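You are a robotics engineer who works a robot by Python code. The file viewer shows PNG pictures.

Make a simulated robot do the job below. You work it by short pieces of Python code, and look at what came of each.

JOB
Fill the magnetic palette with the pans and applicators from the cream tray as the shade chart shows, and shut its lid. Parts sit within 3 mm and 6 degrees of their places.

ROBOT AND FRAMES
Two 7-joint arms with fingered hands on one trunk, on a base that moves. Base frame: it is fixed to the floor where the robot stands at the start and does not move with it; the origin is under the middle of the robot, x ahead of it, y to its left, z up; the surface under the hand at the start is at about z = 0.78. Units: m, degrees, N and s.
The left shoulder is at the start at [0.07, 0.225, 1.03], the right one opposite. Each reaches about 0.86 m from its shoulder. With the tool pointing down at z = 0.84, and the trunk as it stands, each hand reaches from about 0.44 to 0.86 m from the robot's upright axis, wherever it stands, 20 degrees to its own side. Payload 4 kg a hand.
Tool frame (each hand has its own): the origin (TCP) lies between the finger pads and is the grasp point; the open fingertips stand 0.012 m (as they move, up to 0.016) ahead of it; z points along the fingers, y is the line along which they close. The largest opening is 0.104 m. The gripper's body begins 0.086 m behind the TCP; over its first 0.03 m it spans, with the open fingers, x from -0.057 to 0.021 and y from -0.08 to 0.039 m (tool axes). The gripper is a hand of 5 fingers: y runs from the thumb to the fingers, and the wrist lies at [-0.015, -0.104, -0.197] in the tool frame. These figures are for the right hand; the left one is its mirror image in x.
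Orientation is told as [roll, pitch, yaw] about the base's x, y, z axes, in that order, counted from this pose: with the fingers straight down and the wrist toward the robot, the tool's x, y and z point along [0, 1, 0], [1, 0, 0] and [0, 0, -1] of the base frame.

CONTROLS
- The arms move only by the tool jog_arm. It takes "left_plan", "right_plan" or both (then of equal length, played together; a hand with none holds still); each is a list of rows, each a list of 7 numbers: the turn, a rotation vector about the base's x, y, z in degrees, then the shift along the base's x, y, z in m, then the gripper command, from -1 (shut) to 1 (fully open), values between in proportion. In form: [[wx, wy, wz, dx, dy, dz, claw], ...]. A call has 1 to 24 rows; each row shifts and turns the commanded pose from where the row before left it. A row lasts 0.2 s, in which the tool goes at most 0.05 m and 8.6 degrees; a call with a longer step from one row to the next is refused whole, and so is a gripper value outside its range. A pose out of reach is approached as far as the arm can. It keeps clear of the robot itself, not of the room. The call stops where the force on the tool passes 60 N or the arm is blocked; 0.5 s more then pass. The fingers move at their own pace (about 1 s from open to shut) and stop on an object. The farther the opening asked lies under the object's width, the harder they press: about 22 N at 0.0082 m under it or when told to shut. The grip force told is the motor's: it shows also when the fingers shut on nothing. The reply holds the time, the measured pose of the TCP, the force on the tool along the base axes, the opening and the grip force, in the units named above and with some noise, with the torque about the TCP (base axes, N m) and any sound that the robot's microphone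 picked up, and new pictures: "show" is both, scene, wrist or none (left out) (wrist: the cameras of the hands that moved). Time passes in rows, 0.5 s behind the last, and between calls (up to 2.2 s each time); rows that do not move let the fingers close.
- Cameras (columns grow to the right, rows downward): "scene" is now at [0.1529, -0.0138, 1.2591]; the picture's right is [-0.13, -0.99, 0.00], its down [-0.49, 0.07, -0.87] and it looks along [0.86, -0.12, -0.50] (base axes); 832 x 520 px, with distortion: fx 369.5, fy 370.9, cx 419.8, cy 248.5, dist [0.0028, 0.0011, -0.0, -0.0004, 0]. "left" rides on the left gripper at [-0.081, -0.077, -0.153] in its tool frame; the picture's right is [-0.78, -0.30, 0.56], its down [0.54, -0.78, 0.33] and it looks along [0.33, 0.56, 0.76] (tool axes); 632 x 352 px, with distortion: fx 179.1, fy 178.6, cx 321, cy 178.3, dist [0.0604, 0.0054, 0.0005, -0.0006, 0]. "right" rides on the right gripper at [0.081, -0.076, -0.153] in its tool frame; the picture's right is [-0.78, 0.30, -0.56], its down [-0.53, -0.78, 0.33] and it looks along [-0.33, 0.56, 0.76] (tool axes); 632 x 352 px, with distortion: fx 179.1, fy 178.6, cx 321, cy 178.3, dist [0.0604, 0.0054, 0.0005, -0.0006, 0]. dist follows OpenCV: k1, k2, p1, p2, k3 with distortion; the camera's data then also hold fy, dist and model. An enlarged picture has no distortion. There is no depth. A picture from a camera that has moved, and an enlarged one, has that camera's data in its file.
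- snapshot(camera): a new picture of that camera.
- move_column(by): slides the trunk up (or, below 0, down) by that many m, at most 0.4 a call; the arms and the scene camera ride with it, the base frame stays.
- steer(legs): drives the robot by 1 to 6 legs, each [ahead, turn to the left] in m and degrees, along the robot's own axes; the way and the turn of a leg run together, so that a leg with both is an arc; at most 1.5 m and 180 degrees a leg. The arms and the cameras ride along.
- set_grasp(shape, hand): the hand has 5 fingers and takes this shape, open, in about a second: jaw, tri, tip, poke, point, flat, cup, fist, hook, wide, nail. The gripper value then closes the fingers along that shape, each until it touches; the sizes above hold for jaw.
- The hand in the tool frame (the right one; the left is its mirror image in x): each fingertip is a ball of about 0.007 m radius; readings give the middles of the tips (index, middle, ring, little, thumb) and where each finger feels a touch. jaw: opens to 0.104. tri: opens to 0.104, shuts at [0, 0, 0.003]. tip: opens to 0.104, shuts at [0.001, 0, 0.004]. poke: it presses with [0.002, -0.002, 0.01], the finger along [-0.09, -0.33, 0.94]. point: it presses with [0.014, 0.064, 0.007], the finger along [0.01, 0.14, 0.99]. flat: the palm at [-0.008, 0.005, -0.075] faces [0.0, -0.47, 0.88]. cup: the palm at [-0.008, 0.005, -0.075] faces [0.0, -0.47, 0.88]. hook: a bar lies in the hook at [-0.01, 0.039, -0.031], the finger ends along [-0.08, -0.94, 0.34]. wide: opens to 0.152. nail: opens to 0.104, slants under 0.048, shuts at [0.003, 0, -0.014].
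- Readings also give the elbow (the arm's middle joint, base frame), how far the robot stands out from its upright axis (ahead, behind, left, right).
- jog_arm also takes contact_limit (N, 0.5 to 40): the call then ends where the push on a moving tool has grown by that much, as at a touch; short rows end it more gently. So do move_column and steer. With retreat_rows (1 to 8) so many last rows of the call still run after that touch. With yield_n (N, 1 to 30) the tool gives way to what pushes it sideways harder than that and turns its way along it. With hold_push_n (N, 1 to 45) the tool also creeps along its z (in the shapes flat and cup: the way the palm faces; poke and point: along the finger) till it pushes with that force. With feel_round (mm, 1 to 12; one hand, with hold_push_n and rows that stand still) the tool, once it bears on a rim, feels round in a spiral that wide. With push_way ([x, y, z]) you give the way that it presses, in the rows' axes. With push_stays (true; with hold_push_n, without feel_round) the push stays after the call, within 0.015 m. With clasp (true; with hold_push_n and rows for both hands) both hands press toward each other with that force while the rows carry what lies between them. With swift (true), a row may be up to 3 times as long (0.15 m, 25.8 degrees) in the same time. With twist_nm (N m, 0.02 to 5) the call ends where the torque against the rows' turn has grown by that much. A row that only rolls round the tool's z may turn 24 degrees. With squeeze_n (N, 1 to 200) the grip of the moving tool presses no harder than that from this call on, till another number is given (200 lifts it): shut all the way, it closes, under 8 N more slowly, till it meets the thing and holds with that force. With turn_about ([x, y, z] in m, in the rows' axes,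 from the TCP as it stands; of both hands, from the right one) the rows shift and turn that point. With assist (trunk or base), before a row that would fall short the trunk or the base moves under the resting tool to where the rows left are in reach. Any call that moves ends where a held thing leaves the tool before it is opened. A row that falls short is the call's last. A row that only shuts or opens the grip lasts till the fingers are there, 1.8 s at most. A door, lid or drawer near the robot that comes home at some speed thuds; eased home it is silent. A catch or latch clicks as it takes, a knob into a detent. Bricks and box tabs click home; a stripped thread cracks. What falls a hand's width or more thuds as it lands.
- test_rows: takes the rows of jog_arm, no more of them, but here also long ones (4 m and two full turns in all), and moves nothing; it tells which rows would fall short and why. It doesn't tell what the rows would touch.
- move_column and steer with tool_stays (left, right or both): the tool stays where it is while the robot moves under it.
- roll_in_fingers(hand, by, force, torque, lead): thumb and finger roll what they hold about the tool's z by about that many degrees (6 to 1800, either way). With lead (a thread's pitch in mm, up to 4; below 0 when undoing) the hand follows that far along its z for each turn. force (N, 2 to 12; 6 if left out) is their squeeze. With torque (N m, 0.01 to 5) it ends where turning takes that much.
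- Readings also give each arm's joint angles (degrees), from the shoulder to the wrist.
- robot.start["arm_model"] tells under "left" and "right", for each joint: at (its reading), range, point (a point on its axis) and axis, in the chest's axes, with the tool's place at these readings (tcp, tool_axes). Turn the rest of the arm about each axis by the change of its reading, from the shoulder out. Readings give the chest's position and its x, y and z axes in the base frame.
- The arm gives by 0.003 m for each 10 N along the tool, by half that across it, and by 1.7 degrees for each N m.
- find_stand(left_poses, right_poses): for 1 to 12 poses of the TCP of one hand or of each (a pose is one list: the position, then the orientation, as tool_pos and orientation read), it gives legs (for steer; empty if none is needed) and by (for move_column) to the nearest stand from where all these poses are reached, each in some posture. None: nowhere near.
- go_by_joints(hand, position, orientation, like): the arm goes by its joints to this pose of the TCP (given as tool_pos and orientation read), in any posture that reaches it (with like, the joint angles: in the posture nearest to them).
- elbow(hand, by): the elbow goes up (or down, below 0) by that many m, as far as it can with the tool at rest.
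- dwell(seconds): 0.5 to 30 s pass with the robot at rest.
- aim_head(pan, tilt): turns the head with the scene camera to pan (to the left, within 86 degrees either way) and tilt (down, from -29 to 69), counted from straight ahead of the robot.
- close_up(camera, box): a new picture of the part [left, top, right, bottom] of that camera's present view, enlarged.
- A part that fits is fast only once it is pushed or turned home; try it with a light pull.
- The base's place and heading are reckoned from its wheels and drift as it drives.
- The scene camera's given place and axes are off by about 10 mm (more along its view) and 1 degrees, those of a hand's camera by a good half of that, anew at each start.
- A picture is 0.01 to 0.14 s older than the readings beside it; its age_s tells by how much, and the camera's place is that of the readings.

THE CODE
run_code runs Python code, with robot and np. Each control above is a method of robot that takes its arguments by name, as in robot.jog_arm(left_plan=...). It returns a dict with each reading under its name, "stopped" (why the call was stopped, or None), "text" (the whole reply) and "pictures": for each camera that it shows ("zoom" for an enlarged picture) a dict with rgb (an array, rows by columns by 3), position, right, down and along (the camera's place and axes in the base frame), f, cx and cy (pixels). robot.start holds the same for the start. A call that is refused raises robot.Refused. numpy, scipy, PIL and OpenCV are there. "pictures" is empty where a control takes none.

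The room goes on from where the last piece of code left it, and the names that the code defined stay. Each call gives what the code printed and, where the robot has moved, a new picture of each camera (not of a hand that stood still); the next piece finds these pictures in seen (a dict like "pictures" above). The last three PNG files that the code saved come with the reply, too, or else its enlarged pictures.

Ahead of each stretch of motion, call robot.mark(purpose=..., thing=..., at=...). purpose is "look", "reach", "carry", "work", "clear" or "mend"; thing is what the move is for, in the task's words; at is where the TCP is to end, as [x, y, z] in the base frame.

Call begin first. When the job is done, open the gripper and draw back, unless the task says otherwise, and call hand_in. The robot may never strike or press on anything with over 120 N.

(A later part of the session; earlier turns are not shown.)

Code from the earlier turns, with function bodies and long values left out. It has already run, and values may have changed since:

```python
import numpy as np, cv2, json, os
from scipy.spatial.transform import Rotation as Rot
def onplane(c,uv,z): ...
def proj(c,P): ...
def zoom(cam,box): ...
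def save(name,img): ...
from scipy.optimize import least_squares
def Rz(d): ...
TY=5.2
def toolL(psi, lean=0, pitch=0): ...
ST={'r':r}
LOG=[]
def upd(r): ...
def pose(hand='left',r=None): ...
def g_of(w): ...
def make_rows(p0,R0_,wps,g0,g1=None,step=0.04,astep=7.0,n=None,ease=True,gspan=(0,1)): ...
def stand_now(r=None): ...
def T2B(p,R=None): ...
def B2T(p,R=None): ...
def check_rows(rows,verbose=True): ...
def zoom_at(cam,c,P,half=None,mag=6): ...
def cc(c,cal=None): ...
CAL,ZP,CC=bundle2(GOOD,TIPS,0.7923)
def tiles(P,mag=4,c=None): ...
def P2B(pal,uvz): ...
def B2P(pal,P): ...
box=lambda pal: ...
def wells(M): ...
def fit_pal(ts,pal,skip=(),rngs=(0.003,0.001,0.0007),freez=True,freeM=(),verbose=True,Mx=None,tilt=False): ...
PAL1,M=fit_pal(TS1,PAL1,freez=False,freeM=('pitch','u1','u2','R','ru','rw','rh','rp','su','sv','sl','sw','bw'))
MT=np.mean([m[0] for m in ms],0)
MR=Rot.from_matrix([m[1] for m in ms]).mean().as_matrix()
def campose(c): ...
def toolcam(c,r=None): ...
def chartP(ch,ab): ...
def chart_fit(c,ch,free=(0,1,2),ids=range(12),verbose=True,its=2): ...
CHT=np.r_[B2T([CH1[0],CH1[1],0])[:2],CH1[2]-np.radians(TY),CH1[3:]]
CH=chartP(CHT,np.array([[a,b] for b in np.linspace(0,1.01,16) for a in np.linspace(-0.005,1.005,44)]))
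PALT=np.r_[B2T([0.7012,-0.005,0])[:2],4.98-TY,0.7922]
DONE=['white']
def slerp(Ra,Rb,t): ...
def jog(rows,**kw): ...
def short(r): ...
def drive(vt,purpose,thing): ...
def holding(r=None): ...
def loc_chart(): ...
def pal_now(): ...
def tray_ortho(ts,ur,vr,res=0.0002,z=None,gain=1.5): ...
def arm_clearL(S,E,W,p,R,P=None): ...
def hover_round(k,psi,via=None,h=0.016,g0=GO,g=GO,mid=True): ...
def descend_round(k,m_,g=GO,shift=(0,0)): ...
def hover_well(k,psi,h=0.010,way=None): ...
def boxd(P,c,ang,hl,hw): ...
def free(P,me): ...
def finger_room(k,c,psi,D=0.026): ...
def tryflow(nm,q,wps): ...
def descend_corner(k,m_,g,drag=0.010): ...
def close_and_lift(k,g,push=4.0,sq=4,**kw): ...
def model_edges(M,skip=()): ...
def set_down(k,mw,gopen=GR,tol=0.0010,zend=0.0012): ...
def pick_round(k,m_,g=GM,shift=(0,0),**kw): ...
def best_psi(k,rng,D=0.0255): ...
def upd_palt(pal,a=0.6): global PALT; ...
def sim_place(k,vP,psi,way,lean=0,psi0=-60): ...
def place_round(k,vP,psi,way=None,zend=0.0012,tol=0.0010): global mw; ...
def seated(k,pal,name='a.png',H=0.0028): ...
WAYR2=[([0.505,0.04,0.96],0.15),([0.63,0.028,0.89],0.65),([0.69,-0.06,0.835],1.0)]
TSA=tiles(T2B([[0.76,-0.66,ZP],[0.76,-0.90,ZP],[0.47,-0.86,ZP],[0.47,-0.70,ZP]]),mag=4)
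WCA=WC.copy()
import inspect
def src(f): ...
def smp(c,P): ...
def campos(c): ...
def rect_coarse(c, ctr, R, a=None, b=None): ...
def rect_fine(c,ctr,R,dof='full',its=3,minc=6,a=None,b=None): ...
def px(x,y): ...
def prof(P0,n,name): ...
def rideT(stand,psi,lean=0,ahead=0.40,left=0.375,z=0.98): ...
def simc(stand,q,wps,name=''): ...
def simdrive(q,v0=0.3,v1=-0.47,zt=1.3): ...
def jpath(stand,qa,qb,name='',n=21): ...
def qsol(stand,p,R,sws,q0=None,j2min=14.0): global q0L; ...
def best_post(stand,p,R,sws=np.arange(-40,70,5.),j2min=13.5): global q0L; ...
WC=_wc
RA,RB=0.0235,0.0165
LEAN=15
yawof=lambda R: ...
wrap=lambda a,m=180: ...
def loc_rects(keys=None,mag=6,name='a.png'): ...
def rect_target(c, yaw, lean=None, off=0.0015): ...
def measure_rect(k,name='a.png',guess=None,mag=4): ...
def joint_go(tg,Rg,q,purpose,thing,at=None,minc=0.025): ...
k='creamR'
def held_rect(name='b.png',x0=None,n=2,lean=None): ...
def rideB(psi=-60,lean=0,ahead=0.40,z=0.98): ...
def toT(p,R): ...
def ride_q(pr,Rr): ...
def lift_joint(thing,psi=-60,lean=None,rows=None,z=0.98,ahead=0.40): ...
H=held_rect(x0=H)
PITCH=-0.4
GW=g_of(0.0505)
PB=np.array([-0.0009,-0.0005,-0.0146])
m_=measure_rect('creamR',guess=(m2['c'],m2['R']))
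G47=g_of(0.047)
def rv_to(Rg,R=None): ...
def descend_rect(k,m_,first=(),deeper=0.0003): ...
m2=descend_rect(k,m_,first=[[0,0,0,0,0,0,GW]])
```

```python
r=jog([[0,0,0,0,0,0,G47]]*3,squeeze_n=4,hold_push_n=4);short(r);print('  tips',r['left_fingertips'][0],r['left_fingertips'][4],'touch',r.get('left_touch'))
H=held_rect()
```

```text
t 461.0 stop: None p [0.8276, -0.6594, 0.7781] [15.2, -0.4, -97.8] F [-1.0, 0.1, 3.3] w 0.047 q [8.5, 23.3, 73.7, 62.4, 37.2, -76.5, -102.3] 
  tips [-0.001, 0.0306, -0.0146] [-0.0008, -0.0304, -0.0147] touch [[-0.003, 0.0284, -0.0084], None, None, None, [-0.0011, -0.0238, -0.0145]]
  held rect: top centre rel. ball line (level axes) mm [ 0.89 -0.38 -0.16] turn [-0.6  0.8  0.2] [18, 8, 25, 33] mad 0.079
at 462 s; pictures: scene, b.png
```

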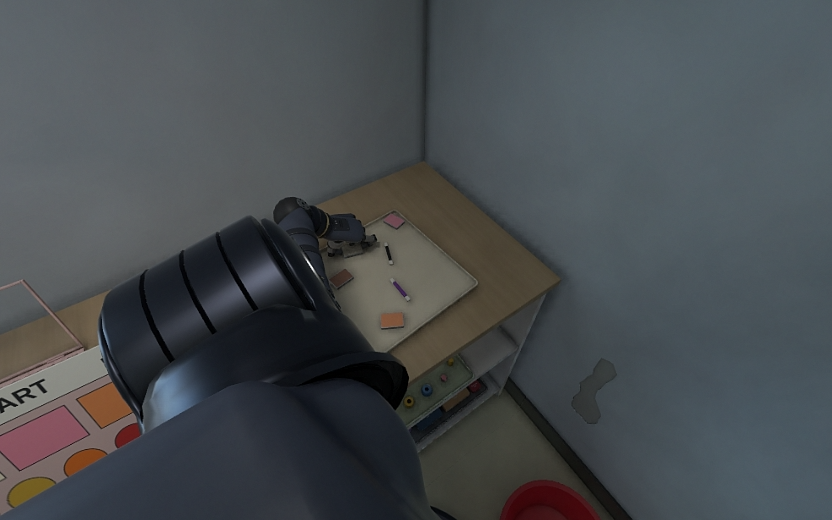

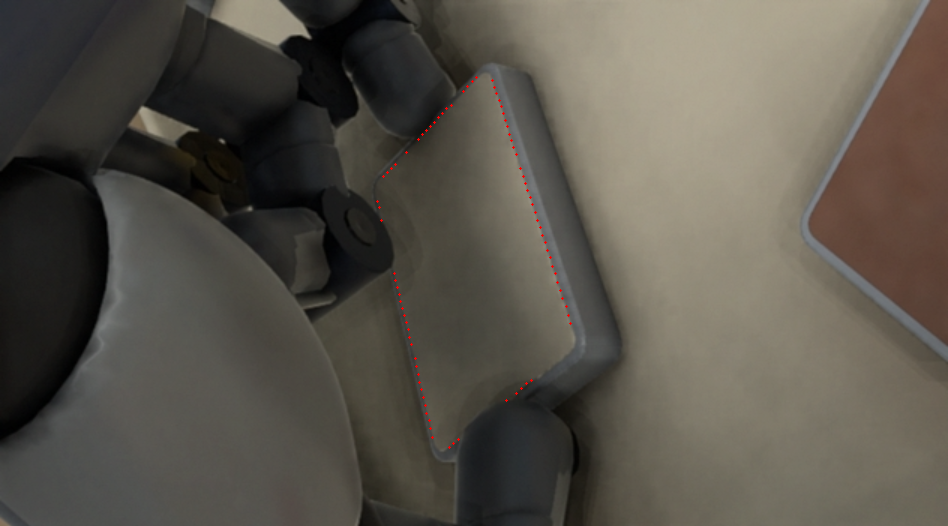

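```python
r=jog([[0,0,0,0,0,0,-1]]*2,squeeze_n=4,hold_push_n=4);short(r);print('  tips',r['left_fingertips'][0],r['left_fingertips'][4],'touch',r.get('left_touch'))
H=held_rect(x0=H,name='a.png')
if H is not None and (toolL(0,LEAN,PITCH)@(H[0]-PB))[2]>-0.0008:
    print(lift_joint('cream rectangular pan to its well'));H=held_rect(x0=H)
```

```text
t 465.0 stop: None p [0.8277, -0.6598, 0.7782] [15.4, -0.5, -97.8] F [-0.9, -0.1, 5.1] w 0.0456 q [8.5, 23.4, 73.7, 62.2, 37.2, -76.4, -102.3] 
  tips [-0.001, 0.0306, -0.0146] [-0.0015, -0.03, -0.0145] touch [[-0.0036, 0.0259, -0.01], None, None, None, [-0.0033, -0.0252, -0.0118]]
  held rect: top centre rel. ball line (level axes) mm [ 0.93  0.02 -0.49] turn [-0.3  0.8  0. ] [21, 9, 31, 33] mad 0.066
  t 466.7 stop: None p [0.8276, -0.66, 0.8054] [15.2, -0.3, -98.0] F [-0.1, -0.9, 0.0] w 0.0455 q [7.9, 23.0, 73.2, 68.5, 37.0, -80.7, -98.4] 
  touch [[-0.0005, 0.026, -0.0133], None, None, None, [-0.0004, -0.024, -0.0127]]
joint path   [ 67.  57. 206. 175. 354. 307.] sw 18 dev 27 zmin 0.807 [  -1.   16.    6.  133.  -12. -104.   17.]
  t 469.9 stop: None p [0.5445, -0.7924, 0.9796] [15.2, -0.3, -51.4] F [-0.3, -0.4, 1.0] w 0.0458 q [-1.0, 15.5, 7.0, 132.7, -12.3, -104.1, 15.7] 
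   clear now (np.float64(0.07822587701850825), np.float64(17.1917786872052))
  touch [[-0.0006, 0.0259, -0.0114], None, None, None, [-0.0018, -0.0243, -0.0137]]
True
  held rect: top centre rel. ball line (level axes) mm [ 1.55  0.48 -1.87] turn [ 0.9  0.8 -2.1] [14, 5, 34, 21] mad 0.045
at 471 s; pictures: scene, left, a.png, b.png
```

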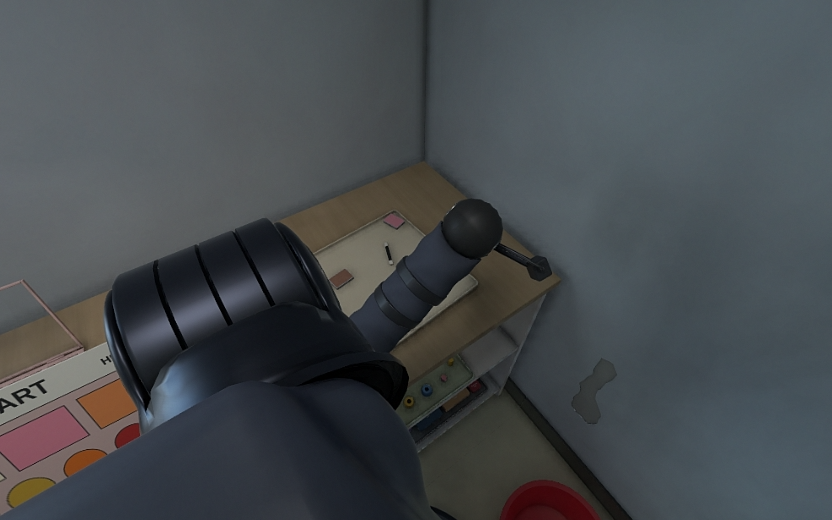

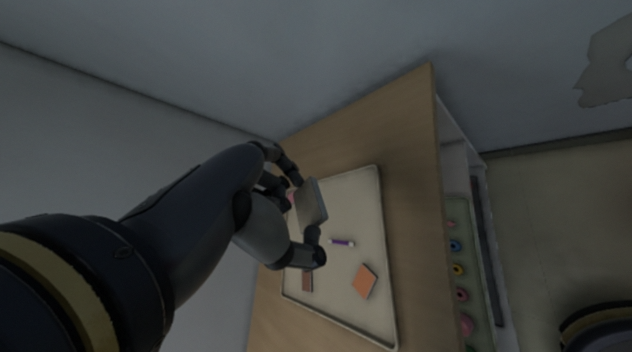

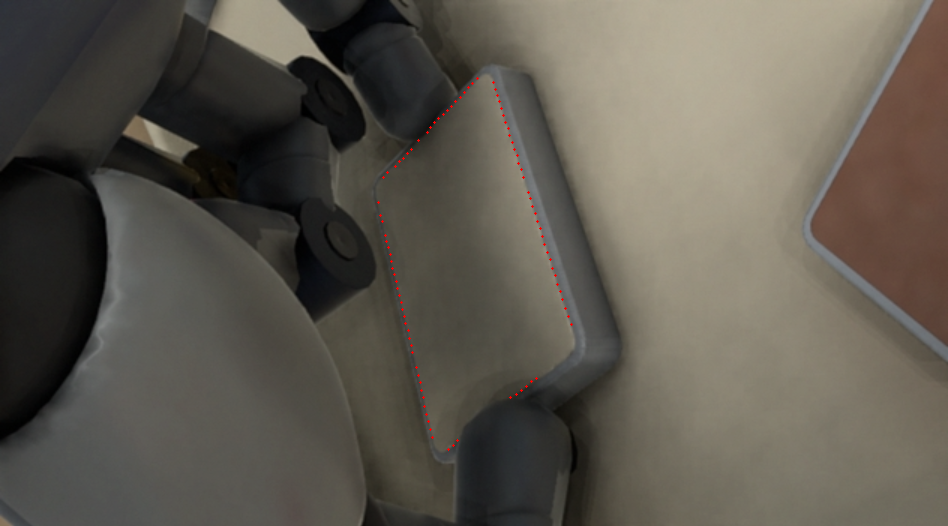

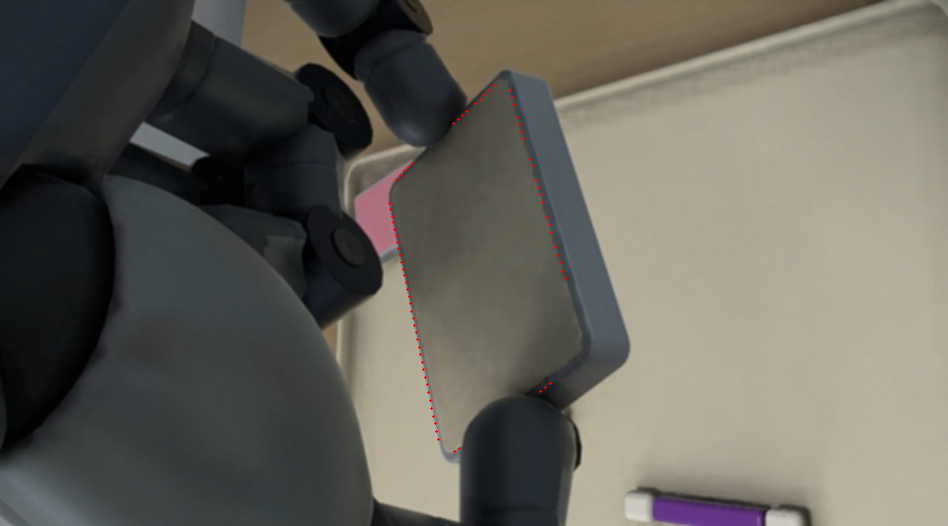

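```python
def rect_fine(c,ctr,R,dof='full',its=3,minc=3,a=None,b=None,zp=None):
    # powder edge: where red-minus-blue falls to half of the powder's value (the rim is bluish grey)
    a=a or RA;b=b or RB;ctr=np.array(ctr,float);R=R.copy();p=campos(c)
    for it in range(its):
        E=[];N=[]
        for s_ in(1,-1):
            for t in np.linspace(-a+0.003,a-0.003,34): E.append([t,s_*b,0]);N.append([0,s_,0])
            for t in np.linspace(-b+0.0025,b-0.0025,30): E.append([s_*a,t,0]);N.append([s_,0,0])
        E=np.array(E);N=np.array(N,float);w=0.0016 if it==0 else 0.0008;rr=np.arange(-w-0.001,w+0.0006,0.00002)
        P=ctr+(E[:,None,:]+N[:,None,:]*rr[None,:,None])@R.T;Tn=np.cross(N,[0,0,1])@R.T
        I=np.mean([smp(c,P+Tn[:,None,:]*o) for o in(-0.0004,0,0.0004)],0);F=I[...,0]-I[...,2]
        sel=(rr<-w-0.0002);ins=F[:,sel].mean(1);lum=I[:,sel].sum(-1).mean(1);chm=np.nanmedian(ins/lum);pts=[];ix=[]
        for i in range(len(E)):
            if not ins[i]>minc or not 0.6<ins[i]/lum[i]/chm<1.5 or np.isnan(F[i]).any(): continue
            s_=F[i]/ins[i]-0.45;j=np.where((s_[:-1]>0)&(s_[1:]<=0))[0]
            if len(j) and abs(rr[j[0]])<w: j=j[0];pts.append(P[i,j]+(P[i,j+1]-P[i,j])*s_[j]/(s_[j]-s_[j+1]));ix.append(i)
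        if len(pts)<25: return None
        d=np.array(pts)-p;Ni=N[ix]
        def f(y):
            y=y.copy()
            if dof!='full': y[2]=0;y[3:5]=0
            if dof!='size': y[6:]=0
            R2=R@Rot.from_rotvec(y[3:6]).as_matrix();c2=ctr+R@y[:3];n=R2[:,2];X=(p+d*(((c2-p)@n)/(d@n))[:,None]-c2)@R2
            f.o=(c2,R2,a+y[6],b+y[7]);return ((X*Ni).sum(1)-np.abs(Ni[:,0])*(a+y[6])-np.abs(Ni[:,1])*(b+y[7]))/0.00007
        s_=least_squares(lambda y:np.r_[f(y),y*[100,100,100,5,5,5,100,100]],np.zeros(8),loss='cauchy',f_scale=3 if it==0 else 1,x_scale=[.001]*3+[.02]*3+[.001]*2);e=f(s_.x);ctr,R,a,b=f.o
    inl=np.abs(e)<3;sides=[int((inl&(Ni@np.array(n)>0.5)).sum()) for n in ([1,0,0],[-1,0,0],[0,1,0],[0,-1,0])]
    return dict(c=ctr,R=R,a=a,b=b,sides=sides,mad=np.median(np.abs(e))*0.07,pts=np.array(pts)[inl])
def held_rect(name='b.png',x0=None,n=2,lean=None):
    c=robot.snapshot(camera='left')['pictures']['left'];p,R=pose();zs=[zoom_at('left',cc(c),p+R@np.array([-0.001,0,-0.013]),mag=4.5) for i in range(n)]
    zm=dict(zs[0]);zm['rgb']=np.mean([z['rgb'] for z in zs],0);t=toolcam(zm);Rl=toolL(0,LEAN if lean is None else lean,PITCH)
    c0,R0_=x0 or (PB+Rl.T@np.array([0.0008,0.0005,-0.0005]),Rl.T.copy())
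    e=rect_fine(t,c0,R0_,'flat',its=2)
    if e is not None: e=rect_fine(t,e['c'],e['R'],'full',its=3)
    im=cv2.resize(cv2.convertScaleAbs(zm['rgb'],alpha=1.7),None,fx=1.5,fy=1.5)
    if e is not None:
        for u in proj(t,e['pts']): cv2.circle(im,(int(u[0]*1.5+.75),int(u[1]*1.5+.75)),1,(255,0,0),-1)
    if name: save(name,im)
    if e is None: print('  held rect not found');return None
    print('  held rect: top centre rel. ball line (level axes) mm',(Rl@(e['c']-PB)*1e3).round(2),'turn',np.degrees(Rot.from_matrix(Rl@e['R']).as_rotvec()).round(1),e['sides'],'mad %.3f'%e['mad'])
    return e['c'],e['R']
H=held_rect(x0=H);H=held_rect(x0=H)
_wc=WC.copy();WC=WCA.copy()
for k_,g in (('creamR',(0.7058,-0.7701,-107.7)),('brownR',(0.640,-0.7124,-80.9))):
    P,R=T2B([g[0],g[1],ZP],Rz(g[2]));e=rect_fine(TSA,P,R,'size');print('  ',B2T(e['c']),e['a'],e['b'],e['sides'],e['mad'])
WC=_wc
for vP in (0.30,0.34):
  for way in (WAYR2,[([0.52,0.04,0.96],0.2),([0.66,0.035,0.885],0.8)]):
    st=[0.028,vP,-90,1.3];w=np.r_[PALT[:2]+wells(M)['creamR'],0.787];Rg=toolL(-91,15,-0.4);R0_=toolL(-60,15,-0.4)
    simc(st,ST['r']['left_joint angles'],[(P,slerp(R0_,Rg,t)) for P,t in way]+[(w+[-0.004,0,0.035],Rg),(w,Rg)],'place %.2f'%vP)
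```

```text
held rect: top centre rel. ball line (level axes) mm [ 2.04  0.59 -2.1 ] turn [-0.1  2.3 -0.1] [15, 14, 9, 34] mad 0.044
  held rect: top centre rel. ball line (level axes) mm [ 1.61  0.67 -2.58] turn [-0.1  0.7  0.7] [22, 13, 13, 34] mad 0.048
   [ 0.7058 -0.7702  0.792 ] 0.023563860636064853 0.016712080381688317 [30, 30, 30, 34] 0.022680934098712194
   [ 0.6401 -0.7124  0.792 ] 0.02347123589397081 0.01650437090616829 [30, 30, 34, 34] 0.017914737454648517
place 0.30             [286. 117.  80.  82.  32.  82.] sw 61 err 0 n16 [-23.  42.  39.  60.  78. -43. -72.]
place 0.30             [284. 172.  80. 148.  31.  80.] sw 59 err 0 n14 [-22.  41.  40.  60.  77. -44. -72.]
place 0.34             [319. 118.  81.  82.  38.  94.] sw 54 err 0 n15 [-14.  43.  36.  57.  73. -44. -70.]
place 0.34             [318. 172.  82. 148.  33.  92.] sw 52 err 0 n13 [-14.  42.  37.  57.  71. -45. -70.]
at 475 s; pictures: b.png
```

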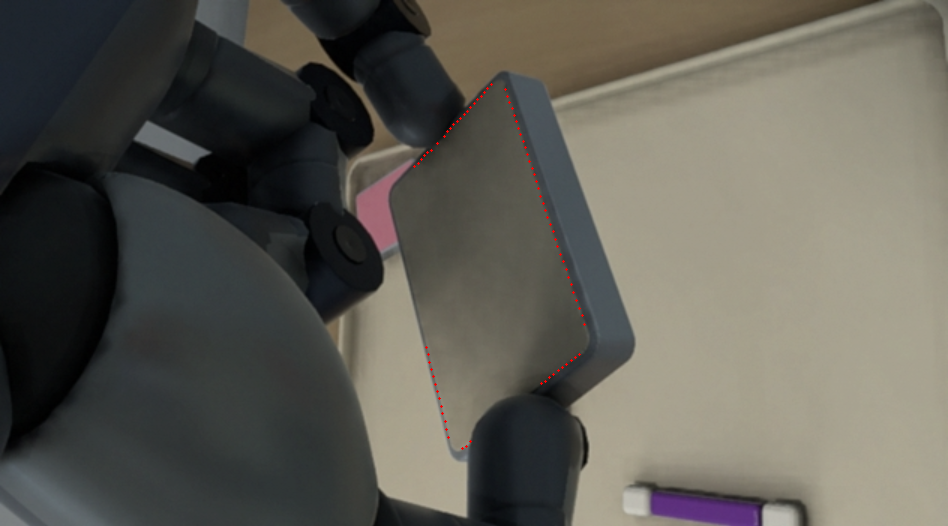

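```python
H=held_rect(x0=H,n=1,name='a.png')
```

```text
held rect: top centre rel. ball line (level axes) mm [ 1.83  0.81 -2.32] turn [-0.   1.9  0.4] [16, 13, 10, 34] mad 0.042
at 477 s; pictures: a.png
```

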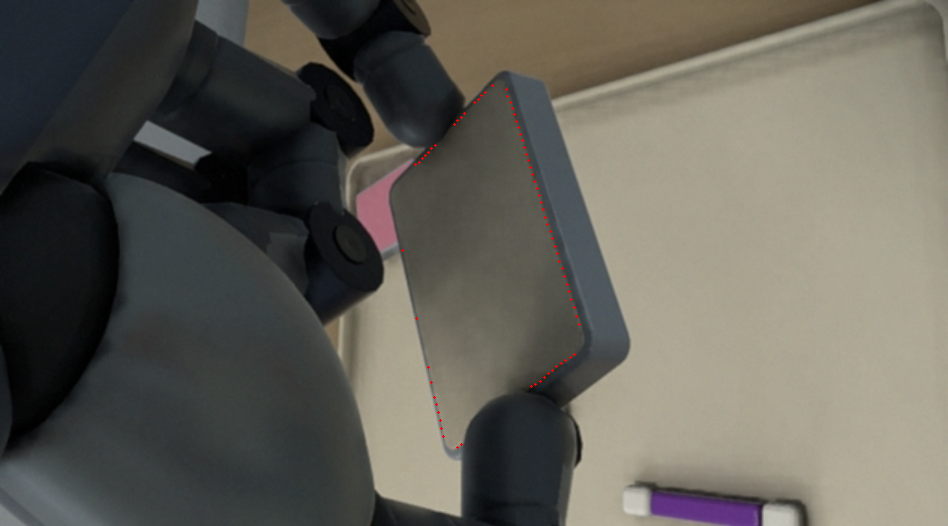

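```python
def rect_fine(c,ctr,R,dof='full',its=3,minc=3,a=None,b=None,zp=None):
    # powder edge: where the red/blue balance is half way from the powder's to the bluish rim's
    a=a or RA;b=b or RB;ctr=np.array(ctr,float);R=R.copy();p=campos(c)
    for it in range(its):
        E=[];N=[]
        for s_ in(1,-1):
            for t in np.linspace(-a+0.003,a-0.003,34): E.append([t,s_*b,0]);N.append([0,s_,0])
            for t in np.linspace(-b+0.0025,b-0.0025,30): E.append([s_*a,t,0]);N.append([s_,0,0])
        E=np.array(E);N=np.array(N,float);w=0.0016 if it==0 else 0.0008;rr=np.arange(-w-0.001,w+0.0008,0.00002)
        P=ctr+(E[:,None,:]+N[:,None,:]*rr[None,:,None])@R.T;Tn=np.cross(N,[0,0,1])@R.T
        I=np.mean([smp(c,P+Tn[:,None,:]*o) for o in(-0.0004,0,0.0004)],0);F=(I[...,0]-I[...,2])/(I[...,0]+I[...,2]+2)
        ins=F[:,rr<-w-0.0002].mean(1);chm=np.nanmedian(ins);rim=np.nanpercentile(F[:,rr>-0.0002].min(1),35);pts=[];ix=[]
        for i in range(len(E)):
            if not abs(ins[i]-chm)<0.35*(chm-rim) or np.isnan(F[i]).any(): continue
            s_=F[i]-(ins[i]+rim)/2;j=np.where((s_[:-1]>0)&(s_[1:]<=0))[0]
            if len(j) and abs(rr[j[0]])<w: j=j[0];pts.append(P[i,j]+(P[i,j+1]-P[i,j])*s_[j]/(s_[j]-s_[j+1]));ix.append(i)
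        if len(pts)<25: return None
        d=np.array(pts)-p;Ni=N[ix]
        def f(y):
            y=y.copy()
            if dof not in('full','tilt'): y[3:5]=0
            if dof!='full': y[2]=0
            if dof not in('size','tilt'): y[6:]=0
            if dof=='tilt': y[7]=y[6]
            R2=R@Rot.from_rotvec(y[3:6]).as_matrix();c2=ctr+R@y[:3];n=R2[:,2];X=(p+d*(((c2-p)@n)/(d@n))[:,None]-c2)@R2
            f.o=(c2,R2,a+y[6],b+y[7]);return ((X*Ni).sum(1)-np.abs(Ni[:,0])*(a+y[6])-np.abs(Ni[:,1])*(b+y[7]))/0.00007
        s_=least_squares(lambda y:np.r_[f(y),y*[100,100,100,5,5,5,100,100]],np.zeros(8),loss='cauchy',f_scale=3 if it==0 else 1,x_scale=[.001]*3+[.02]*3+[.001]*2);e=f(s_.x);ctr,R,a,b=f.o
    inl=np.abs(e)<3;sides=[int((inl&(Ni@np.array(n)>0.5)).sum()) for n in ([1,0,0],[-1,0,0],[0,1,0],[0,-1,0])]
    return dict(c=ctr,R=R,a=a,b=b,sides=sides,mad=np.median(np.abs(e))*0.07,pts=np.array(pts)[inl],chm=chm,rim=rim)
H=held_rect(x0=H,n=1,name='a.png')
_wc=WC.copy();WC=WCA.copy()
for k_,g in (('creamR',(0.7058,-0.7701,-107.7)),('brownR',(0.640,-0.7124,-80.9))):
    P,R=T2B([g[0],g[1],ZP],Rz(g[2]));e=rect_fine(TSA,P,R,'size');print('  ',B2T(e['c']),e['a'],e['b'],e['sides'],e['mad'],e['chm'],e['rim'])
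WC=_wc
```

```text
held rect: top centre rel. ball line (level axes) mm [ 0.3  -1.39 -0.07] turn [0.6 2.1 0.5] [6, 17, 1, 34] mad 0.044
   [ 0.7058 -0.7702  0.792 ] 0.02366261144812914 0.016855803590628583 [30, 30, 0, 34] 0.01771477634740851 0.086706504 -0.01731885
   [ 0.64   -0.7124  0.792 ] 0.023436766762425298 0.016442085827285048 [30, 30, 34, 34] 0.017587399822320552 0.23801371 -0.023989089
at 480 s; pictures: a.png
```

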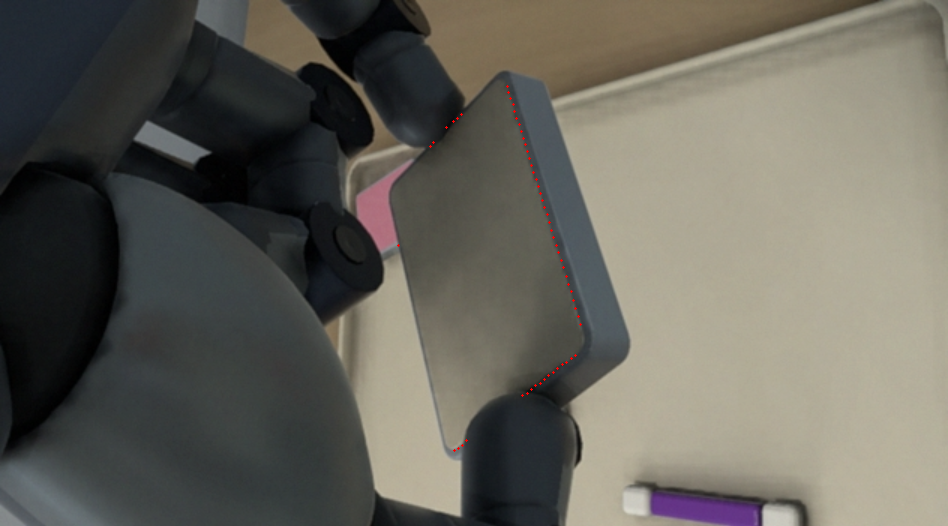

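```python
_s=inspect.getsource(rect_fine)
_s=_s.replace("F=(I[...,0]-I[...,2])/(I[...,0]+I[...,2]+2)","F=I[...,0]-I[...,2];lum=I[:,rr<-w-0.0002].sum(-1).mean(1)").replace("chm=np.nanmedian(ins);rim=np.nanpercentile(F[:,rr>-0.0002].min(1),35)","chm=np.nanmedian(ins/lum);rim=0")
_s=_s.replace("if not abs(ins[i]-chm)<0.35*(chm-rim) or","if not ins[i]>minc or not 0.6<ins[i]/lum[i]/chm<1.5 or").replace("s_=F[i]-(ins[i]+rim)/2","s_=F[i]-ins[i]*0.45")
exec(_s);RF_SRC=_s
def pan_in_tool(H,zprior,wt=0.5):
    Rl=toolL(0,LEAN,PITCH);cam=toolcam(dict(position=MT,right=MR[:,0],down=MR[:,1],along=MR[:,2]))['position']
    z=(Rl@(H[0]-PB))[2];zc=(Rl@(cam-PB))[2];zz=z*(1-wt)+zprior*wt;c=cam+(H[0]-cam)*(zz-zc)/(z-zc)
    return c-0.007*H[1][:,2],H[1]
def measure_rwell(k,pal,rngs=(0.002,0.001,0.0007),own=False):
    global H
    ts=tiles(box(pal),mag=3.5);pal,_=fit_pal(ts,pal,skip=tuple(DONE)+(() if own else (k,)),rngs=rngs);measure_rwell.ts=ts
    h=held_rect(x0=H,n=2)
    if h is None: return None
    H=h;b,Rp_=pan_in_tool(H,ZPRI,ZW);pt,Rt=campose(ts[0]);err=np.r_[wells(M)[k],0]-B2P(pal,pt+Rt@b)
    rv=np.degrees(Rot.from_matrix(Rz(pal[2]-90)@(Rt@Rp_).T).as_rotvec())
    print('  pan->well mm',(err*1000).round(2),'turn (palette axes)',(Rz(pal[2]).T@rv).round(1));return pal,err,rv
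def hover_rwell(k,h=0.012,way=None):
    b,Rp_=pan_in_tool(H,ZPRI,ZW);pal=pal_now();Rg=Rz(pal[2])@toolL(-90,LEAN,PITCH);tg=P2B(pal,[*(wells(M)[k]-[0.002,0]),h])-Rg@b
    p0,R0_=pose();wps=[(T2B(P),slerp(R0_,Rg,t)) for P,t in way]+[(tg+Rz(pal[2])@np.array([-0.006,0,0.026]),Rg),(tg,Rg)]
    rows=make_rows(p0,R0_,wps,-1);m=check_rows(rows);tx=robot.test_rows(left_plan=rows)['text'].split('\n')[0]
    if m<0.022 or 'every row' not in tx: print('too tight',tx);return None
    robot.mark(purpose='carry',thing=k[:-1]+' rectangular pan to its well',at=(tg-[0,0,h]).tolist())
    r=jog(rows);short(r);print('  touch',r.get('left_touch'));return measure_rwell(k,pal,rngs=(0.006,0.003,0.001,0.0007))
ZPRI,ZW=-0.0017,0.7
H=held_rect(x0=None,n=1)
drive(0.34,'carry','cream rectangular pan to its well')
if loc_chart() is not None and holding():
    H=held_rect(x0=H,n=1)
    mw=hover_rwell('creamR',way=[([0.52,0.045,0.96],0.2),([0.66,0.035,0.885],0.8)])
```

```text
held rect not found
drive from [  0.034  -0.466 -90.137] leg -0.806 0.55 clear 42
  t 486.5 None stand [  0.029   0.337 -89.337   1.298] w 0.0455 
  stand [  0.0196   0.3378 -89.1615] change [-0.0098  0.0007  0.1758] res mm [0. 0.]
  held rect: top centre rel. ball line (level axes) mm [ 13.93  21.18 -22.16] turn [ 9.1  1.1 -0.6] [0, 12, 31, 34] mad 0.039
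rows 13 clear [321. 172.  85. 146.  35.  95.] swivel end 51 q end [-13.  43.  37.  59.  70. -48. -68.]
  t 489.5 stop: stopped in row 5 (left hand): the held thing left the tool; the commanded pose is now the measured one p [0.4815, 0.0915, 0.9702] [15.0, -0.1, -54.9] F [0.0, -0.1, 0.3] w 0.0323 q [-19.3, 18.2, 29.1, 138.7, 6.8, -92.5, 7.7] ['heard: thud']
  touch None
pal [0.7148 0.041  7.1084 0.7919] n 147 inl 101 mad mm 0.179
  held rect not found
at 491 s; pictures: scene, right, left, b.png
```

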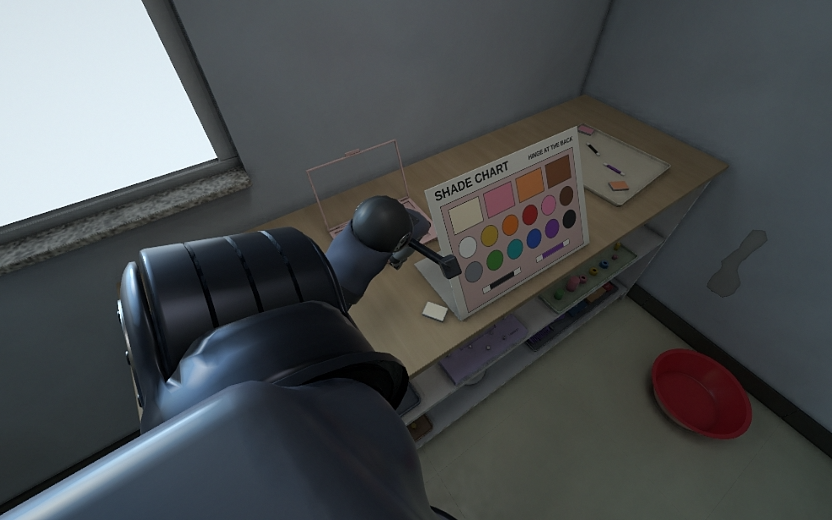

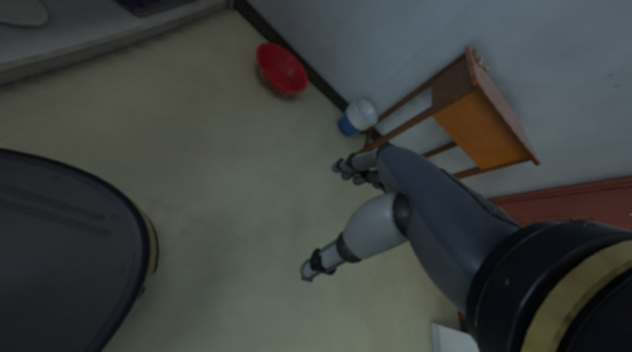

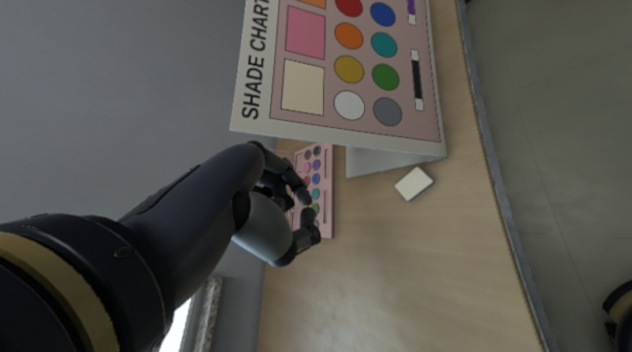

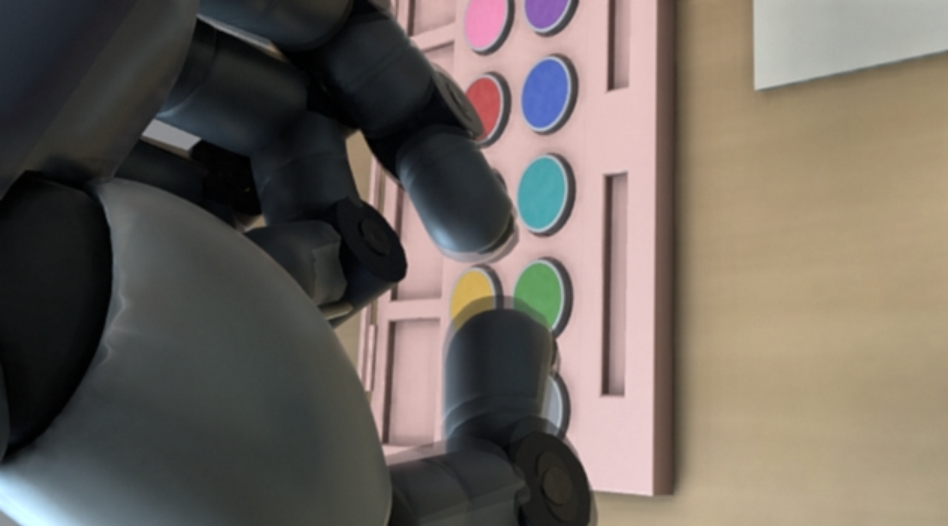

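```python
c=robot.snapshot(camera='left')['pictures']['left'];ZT=0.782
P=onplane(cc(c),[414,183],ZT+0.007)[0];print(B2T(P),'tcp',B2T(pose()[0]))
zm=zoom_at('left',cc(c),P,mag=6);save('a.png',cv2.resize(zm['rgb'],None,fx=1.5,fy=1.5))
z=zoom('scene',[380,270,500,345]);save('b.png',cv2.convertScaleAbs(z['rgb'],alpha=1.5))
best=None
for yw in (0,30,60,90,120,150):
    o=rect_coarse(cc(zm),P,Rz(yw))
    if o and (best is None or o[2]>best[2]): best=o
print(B2T(best[0]),yawof(best[1])-TY+WC[2],best[2])
e=rect_fine(cc(zm),best[0],best[1],'size');print(e and (B2T(e['c']),yawof(e['R'])-TY+WC[2],e['a'],e['b'],e['sides']))
for l in LOG[-9:]: print(l['time'],l['left_width'],l['left_finger_force'],l['left_fingertips'][0],l['left_fingertips'][4],l.get('left_touch'))
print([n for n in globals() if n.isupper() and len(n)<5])
```

```text
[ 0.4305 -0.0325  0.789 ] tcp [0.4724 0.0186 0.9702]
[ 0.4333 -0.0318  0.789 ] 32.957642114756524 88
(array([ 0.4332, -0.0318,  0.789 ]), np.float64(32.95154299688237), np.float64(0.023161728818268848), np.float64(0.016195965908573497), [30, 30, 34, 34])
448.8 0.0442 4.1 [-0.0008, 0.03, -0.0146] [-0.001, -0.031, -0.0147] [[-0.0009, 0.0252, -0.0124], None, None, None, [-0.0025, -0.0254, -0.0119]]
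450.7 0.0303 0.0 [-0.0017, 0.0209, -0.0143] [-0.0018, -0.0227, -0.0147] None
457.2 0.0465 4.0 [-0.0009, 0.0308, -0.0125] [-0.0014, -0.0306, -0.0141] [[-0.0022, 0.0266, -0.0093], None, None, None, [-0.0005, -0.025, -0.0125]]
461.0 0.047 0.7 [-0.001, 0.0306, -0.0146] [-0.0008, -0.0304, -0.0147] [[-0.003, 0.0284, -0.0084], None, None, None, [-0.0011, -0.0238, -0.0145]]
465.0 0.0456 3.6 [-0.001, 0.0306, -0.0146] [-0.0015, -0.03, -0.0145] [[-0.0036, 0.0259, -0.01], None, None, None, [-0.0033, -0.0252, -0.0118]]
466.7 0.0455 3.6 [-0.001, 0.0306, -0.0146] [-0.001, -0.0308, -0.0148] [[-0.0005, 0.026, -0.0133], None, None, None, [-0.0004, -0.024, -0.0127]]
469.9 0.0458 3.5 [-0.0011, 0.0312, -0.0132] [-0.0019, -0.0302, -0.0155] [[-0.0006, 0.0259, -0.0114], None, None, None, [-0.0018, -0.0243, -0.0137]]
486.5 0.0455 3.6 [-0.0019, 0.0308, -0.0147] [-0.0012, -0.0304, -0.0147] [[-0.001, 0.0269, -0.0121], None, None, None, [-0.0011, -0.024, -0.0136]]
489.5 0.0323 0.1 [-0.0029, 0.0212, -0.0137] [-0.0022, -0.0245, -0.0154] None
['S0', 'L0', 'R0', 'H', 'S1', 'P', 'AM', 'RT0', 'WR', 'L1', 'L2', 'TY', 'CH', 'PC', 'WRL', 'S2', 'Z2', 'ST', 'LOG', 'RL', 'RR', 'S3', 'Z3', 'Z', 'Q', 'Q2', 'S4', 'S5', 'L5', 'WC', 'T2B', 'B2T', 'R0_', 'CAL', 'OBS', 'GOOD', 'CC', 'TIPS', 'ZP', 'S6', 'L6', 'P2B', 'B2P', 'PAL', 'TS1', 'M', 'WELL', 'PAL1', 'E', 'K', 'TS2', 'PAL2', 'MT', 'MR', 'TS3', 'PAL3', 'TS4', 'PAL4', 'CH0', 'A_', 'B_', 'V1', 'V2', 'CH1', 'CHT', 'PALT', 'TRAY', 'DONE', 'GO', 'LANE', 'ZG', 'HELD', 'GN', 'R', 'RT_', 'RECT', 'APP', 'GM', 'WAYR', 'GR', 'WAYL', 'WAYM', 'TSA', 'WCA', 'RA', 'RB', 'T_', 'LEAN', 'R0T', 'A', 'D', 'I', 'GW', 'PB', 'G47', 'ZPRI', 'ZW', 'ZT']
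at 494 s; pictures: a.png, b.png
```

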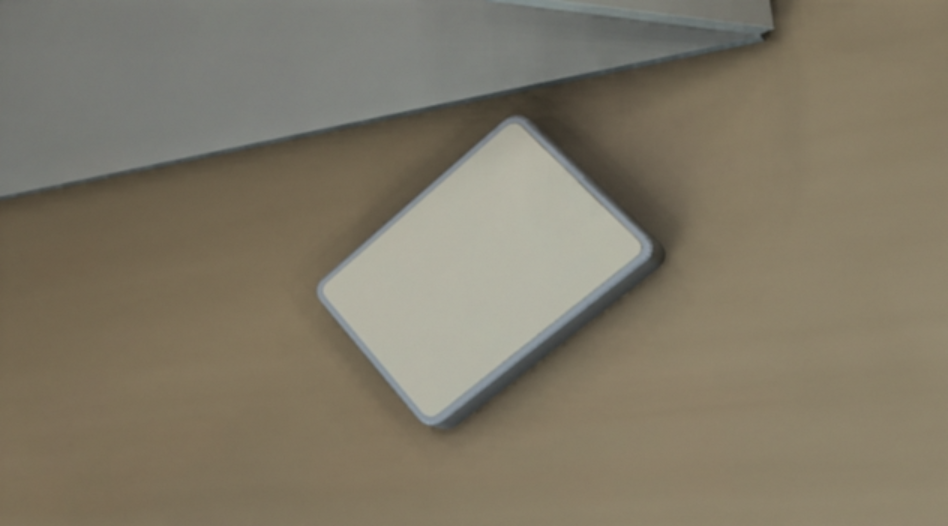

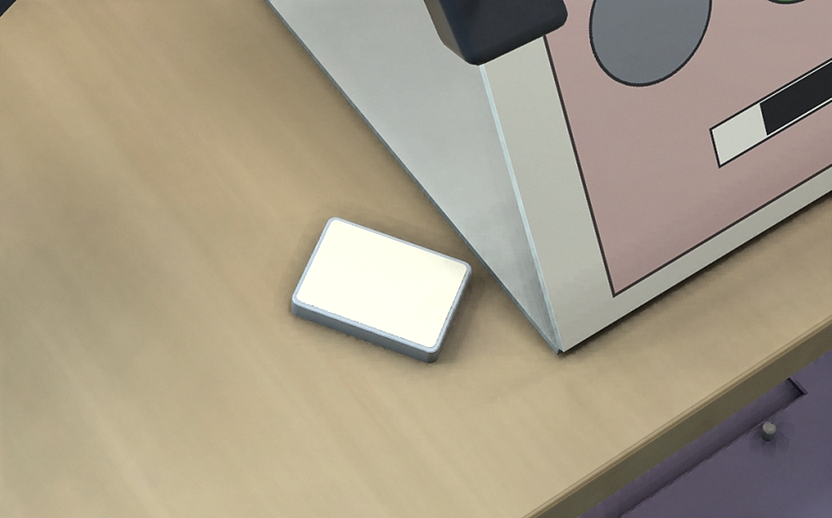

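```python
print(loc_chart(),CHT)
c=robot.snapshot(camera='left')['pictures']['left']
zs=tiles(T2B([[0.36,0.02,0.782],[0.6,0.02,0.782],[0.6,-0.16,0.782],[0.36,-0.16,0.782]]),mag=3)
im=tray_ortho(zs,(0.33,0.66),(-0.18,0.10),res=0.0003,z=0.782,gain=1.3);save('a.png',im)
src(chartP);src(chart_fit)
for zt in (0.787,0.789):
    P=onplane(cc(c),[414,183],zt)[0];zm=zoom_at('left',cc(c),P,mag=6);o=rect_coarse(cc(zm),P,Rz(33+TY-WC[2]));e=rect_fine(cc(zm),o[0],o[1],'size');print(zt,B2T(e['c']),yawof(e['R'])-TY+WC[2],e['a'],e['b'])
print(CH[(CH[:,1]>-0.2)].round(3)[::6])
```

```text
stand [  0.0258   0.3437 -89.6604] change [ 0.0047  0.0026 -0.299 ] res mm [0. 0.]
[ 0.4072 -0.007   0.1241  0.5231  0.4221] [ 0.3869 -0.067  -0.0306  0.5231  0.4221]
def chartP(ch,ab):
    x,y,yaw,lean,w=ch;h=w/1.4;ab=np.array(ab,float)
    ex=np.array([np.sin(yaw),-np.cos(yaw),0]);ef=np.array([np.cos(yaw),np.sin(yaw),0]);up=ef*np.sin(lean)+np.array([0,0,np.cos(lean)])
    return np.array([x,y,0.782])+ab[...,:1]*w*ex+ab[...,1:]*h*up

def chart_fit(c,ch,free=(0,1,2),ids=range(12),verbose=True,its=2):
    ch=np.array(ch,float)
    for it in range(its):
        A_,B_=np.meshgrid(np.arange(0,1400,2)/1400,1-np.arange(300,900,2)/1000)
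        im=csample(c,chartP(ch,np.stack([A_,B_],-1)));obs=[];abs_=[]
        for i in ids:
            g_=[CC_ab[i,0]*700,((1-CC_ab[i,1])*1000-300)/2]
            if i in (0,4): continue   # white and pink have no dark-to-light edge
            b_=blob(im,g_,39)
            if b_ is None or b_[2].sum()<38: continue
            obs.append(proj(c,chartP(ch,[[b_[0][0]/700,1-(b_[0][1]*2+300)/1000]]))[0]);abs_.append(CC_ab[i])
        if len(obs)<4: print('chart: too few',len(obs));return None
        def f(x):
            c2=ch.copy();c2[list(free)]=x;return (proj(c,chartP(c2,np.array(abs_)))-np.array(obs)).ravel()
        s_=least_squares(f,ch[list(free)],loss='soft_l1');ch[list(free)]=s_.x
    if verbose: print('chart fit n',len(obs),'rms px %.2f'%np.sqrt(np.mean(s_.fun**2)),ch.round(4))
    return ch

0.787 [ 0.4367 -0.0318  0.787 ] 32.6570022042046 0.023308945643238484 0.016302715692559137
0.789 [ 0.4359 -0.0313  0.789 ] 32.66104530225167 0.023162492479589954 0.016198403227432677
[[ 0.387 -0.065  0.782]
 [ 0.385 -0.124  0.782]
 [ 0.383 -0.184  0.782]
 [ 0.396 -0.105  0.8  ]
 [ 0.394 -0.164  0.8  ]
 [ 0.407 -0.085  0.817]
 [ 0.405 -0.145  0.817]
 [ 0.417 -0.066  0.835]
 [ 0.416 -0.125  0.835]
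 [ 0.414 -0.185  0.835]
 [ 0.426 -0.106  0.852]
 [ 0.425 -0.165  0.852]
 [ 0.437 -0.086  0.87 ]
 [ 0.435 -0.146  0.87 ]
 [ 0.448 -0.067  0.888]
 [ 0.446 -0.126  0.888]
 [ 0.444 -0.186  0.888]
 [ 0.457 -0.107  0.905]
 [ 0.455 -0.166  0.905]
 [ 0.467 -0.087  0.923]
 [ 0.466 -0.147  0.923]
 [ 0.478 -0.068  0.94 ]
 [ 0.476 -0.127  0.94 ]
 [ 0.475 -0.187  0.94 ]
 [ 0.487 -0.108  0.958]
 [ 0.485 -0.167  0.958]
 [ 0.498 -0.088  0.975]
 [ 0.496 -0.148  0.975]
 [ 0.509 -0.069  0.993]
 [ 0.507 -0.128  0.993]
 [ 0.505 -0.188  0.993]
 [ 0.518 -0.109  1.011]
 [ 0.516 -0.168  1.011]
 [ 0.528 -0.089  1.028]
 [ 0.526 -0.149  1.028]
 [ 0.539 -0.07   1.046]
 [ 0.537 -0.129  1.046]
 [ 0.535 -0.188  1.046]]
at 498 s; pictures: a.png
```

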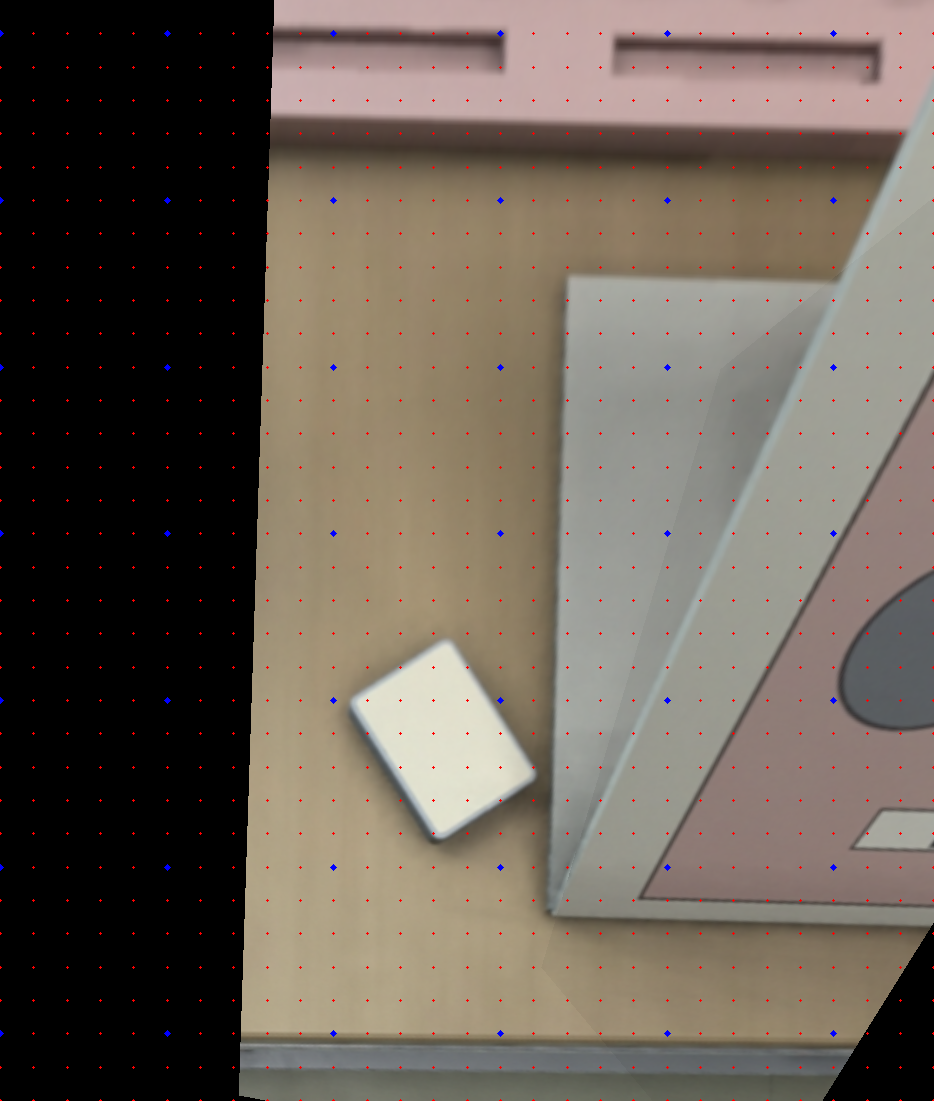

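```python
z=zoom('left',[180,120,360,290]);t=toolcam(z);im=np.ascontiguousarray(cv2.resize(cv2.convertScaleAbs(z['rgb'],alpha=2.6),None,fx=2.5,fy=2.5))
for y in np.arange(-0.07,0.071,0.01):
    for zz in np.arange(-0.12,0.001,0.01):
        u=proj(t,np.array([-0.002,y,zz]))[0]*2.5
        big=abs(round(y*100))%5==0 and abs(round(zz*100))%5==0
        if np.abs(u).max()<4000: cv2.circle(im,(int(u[0]),int(u[1])),4 if big else 2,(0,255,0) if big else (255,60,60),-1)
        if big and np.abs(u).max()<4000: cv2.putText(im,'%d,%d'%(round(y*1e3),round(zz*1e3)),(int(u[0])+5,int(u[1])),0,0.5,(0,255,0),1)
save('a.png',im);print(im.shape)
z=zoom('scene',[320,170,500,300]);save('b.png',cv2.convertScaleAbs(z['rgb'],alpha=1.8))
```

```text
(878, 1580, 3)
at 502 s; pictures: a.png, b.png
```

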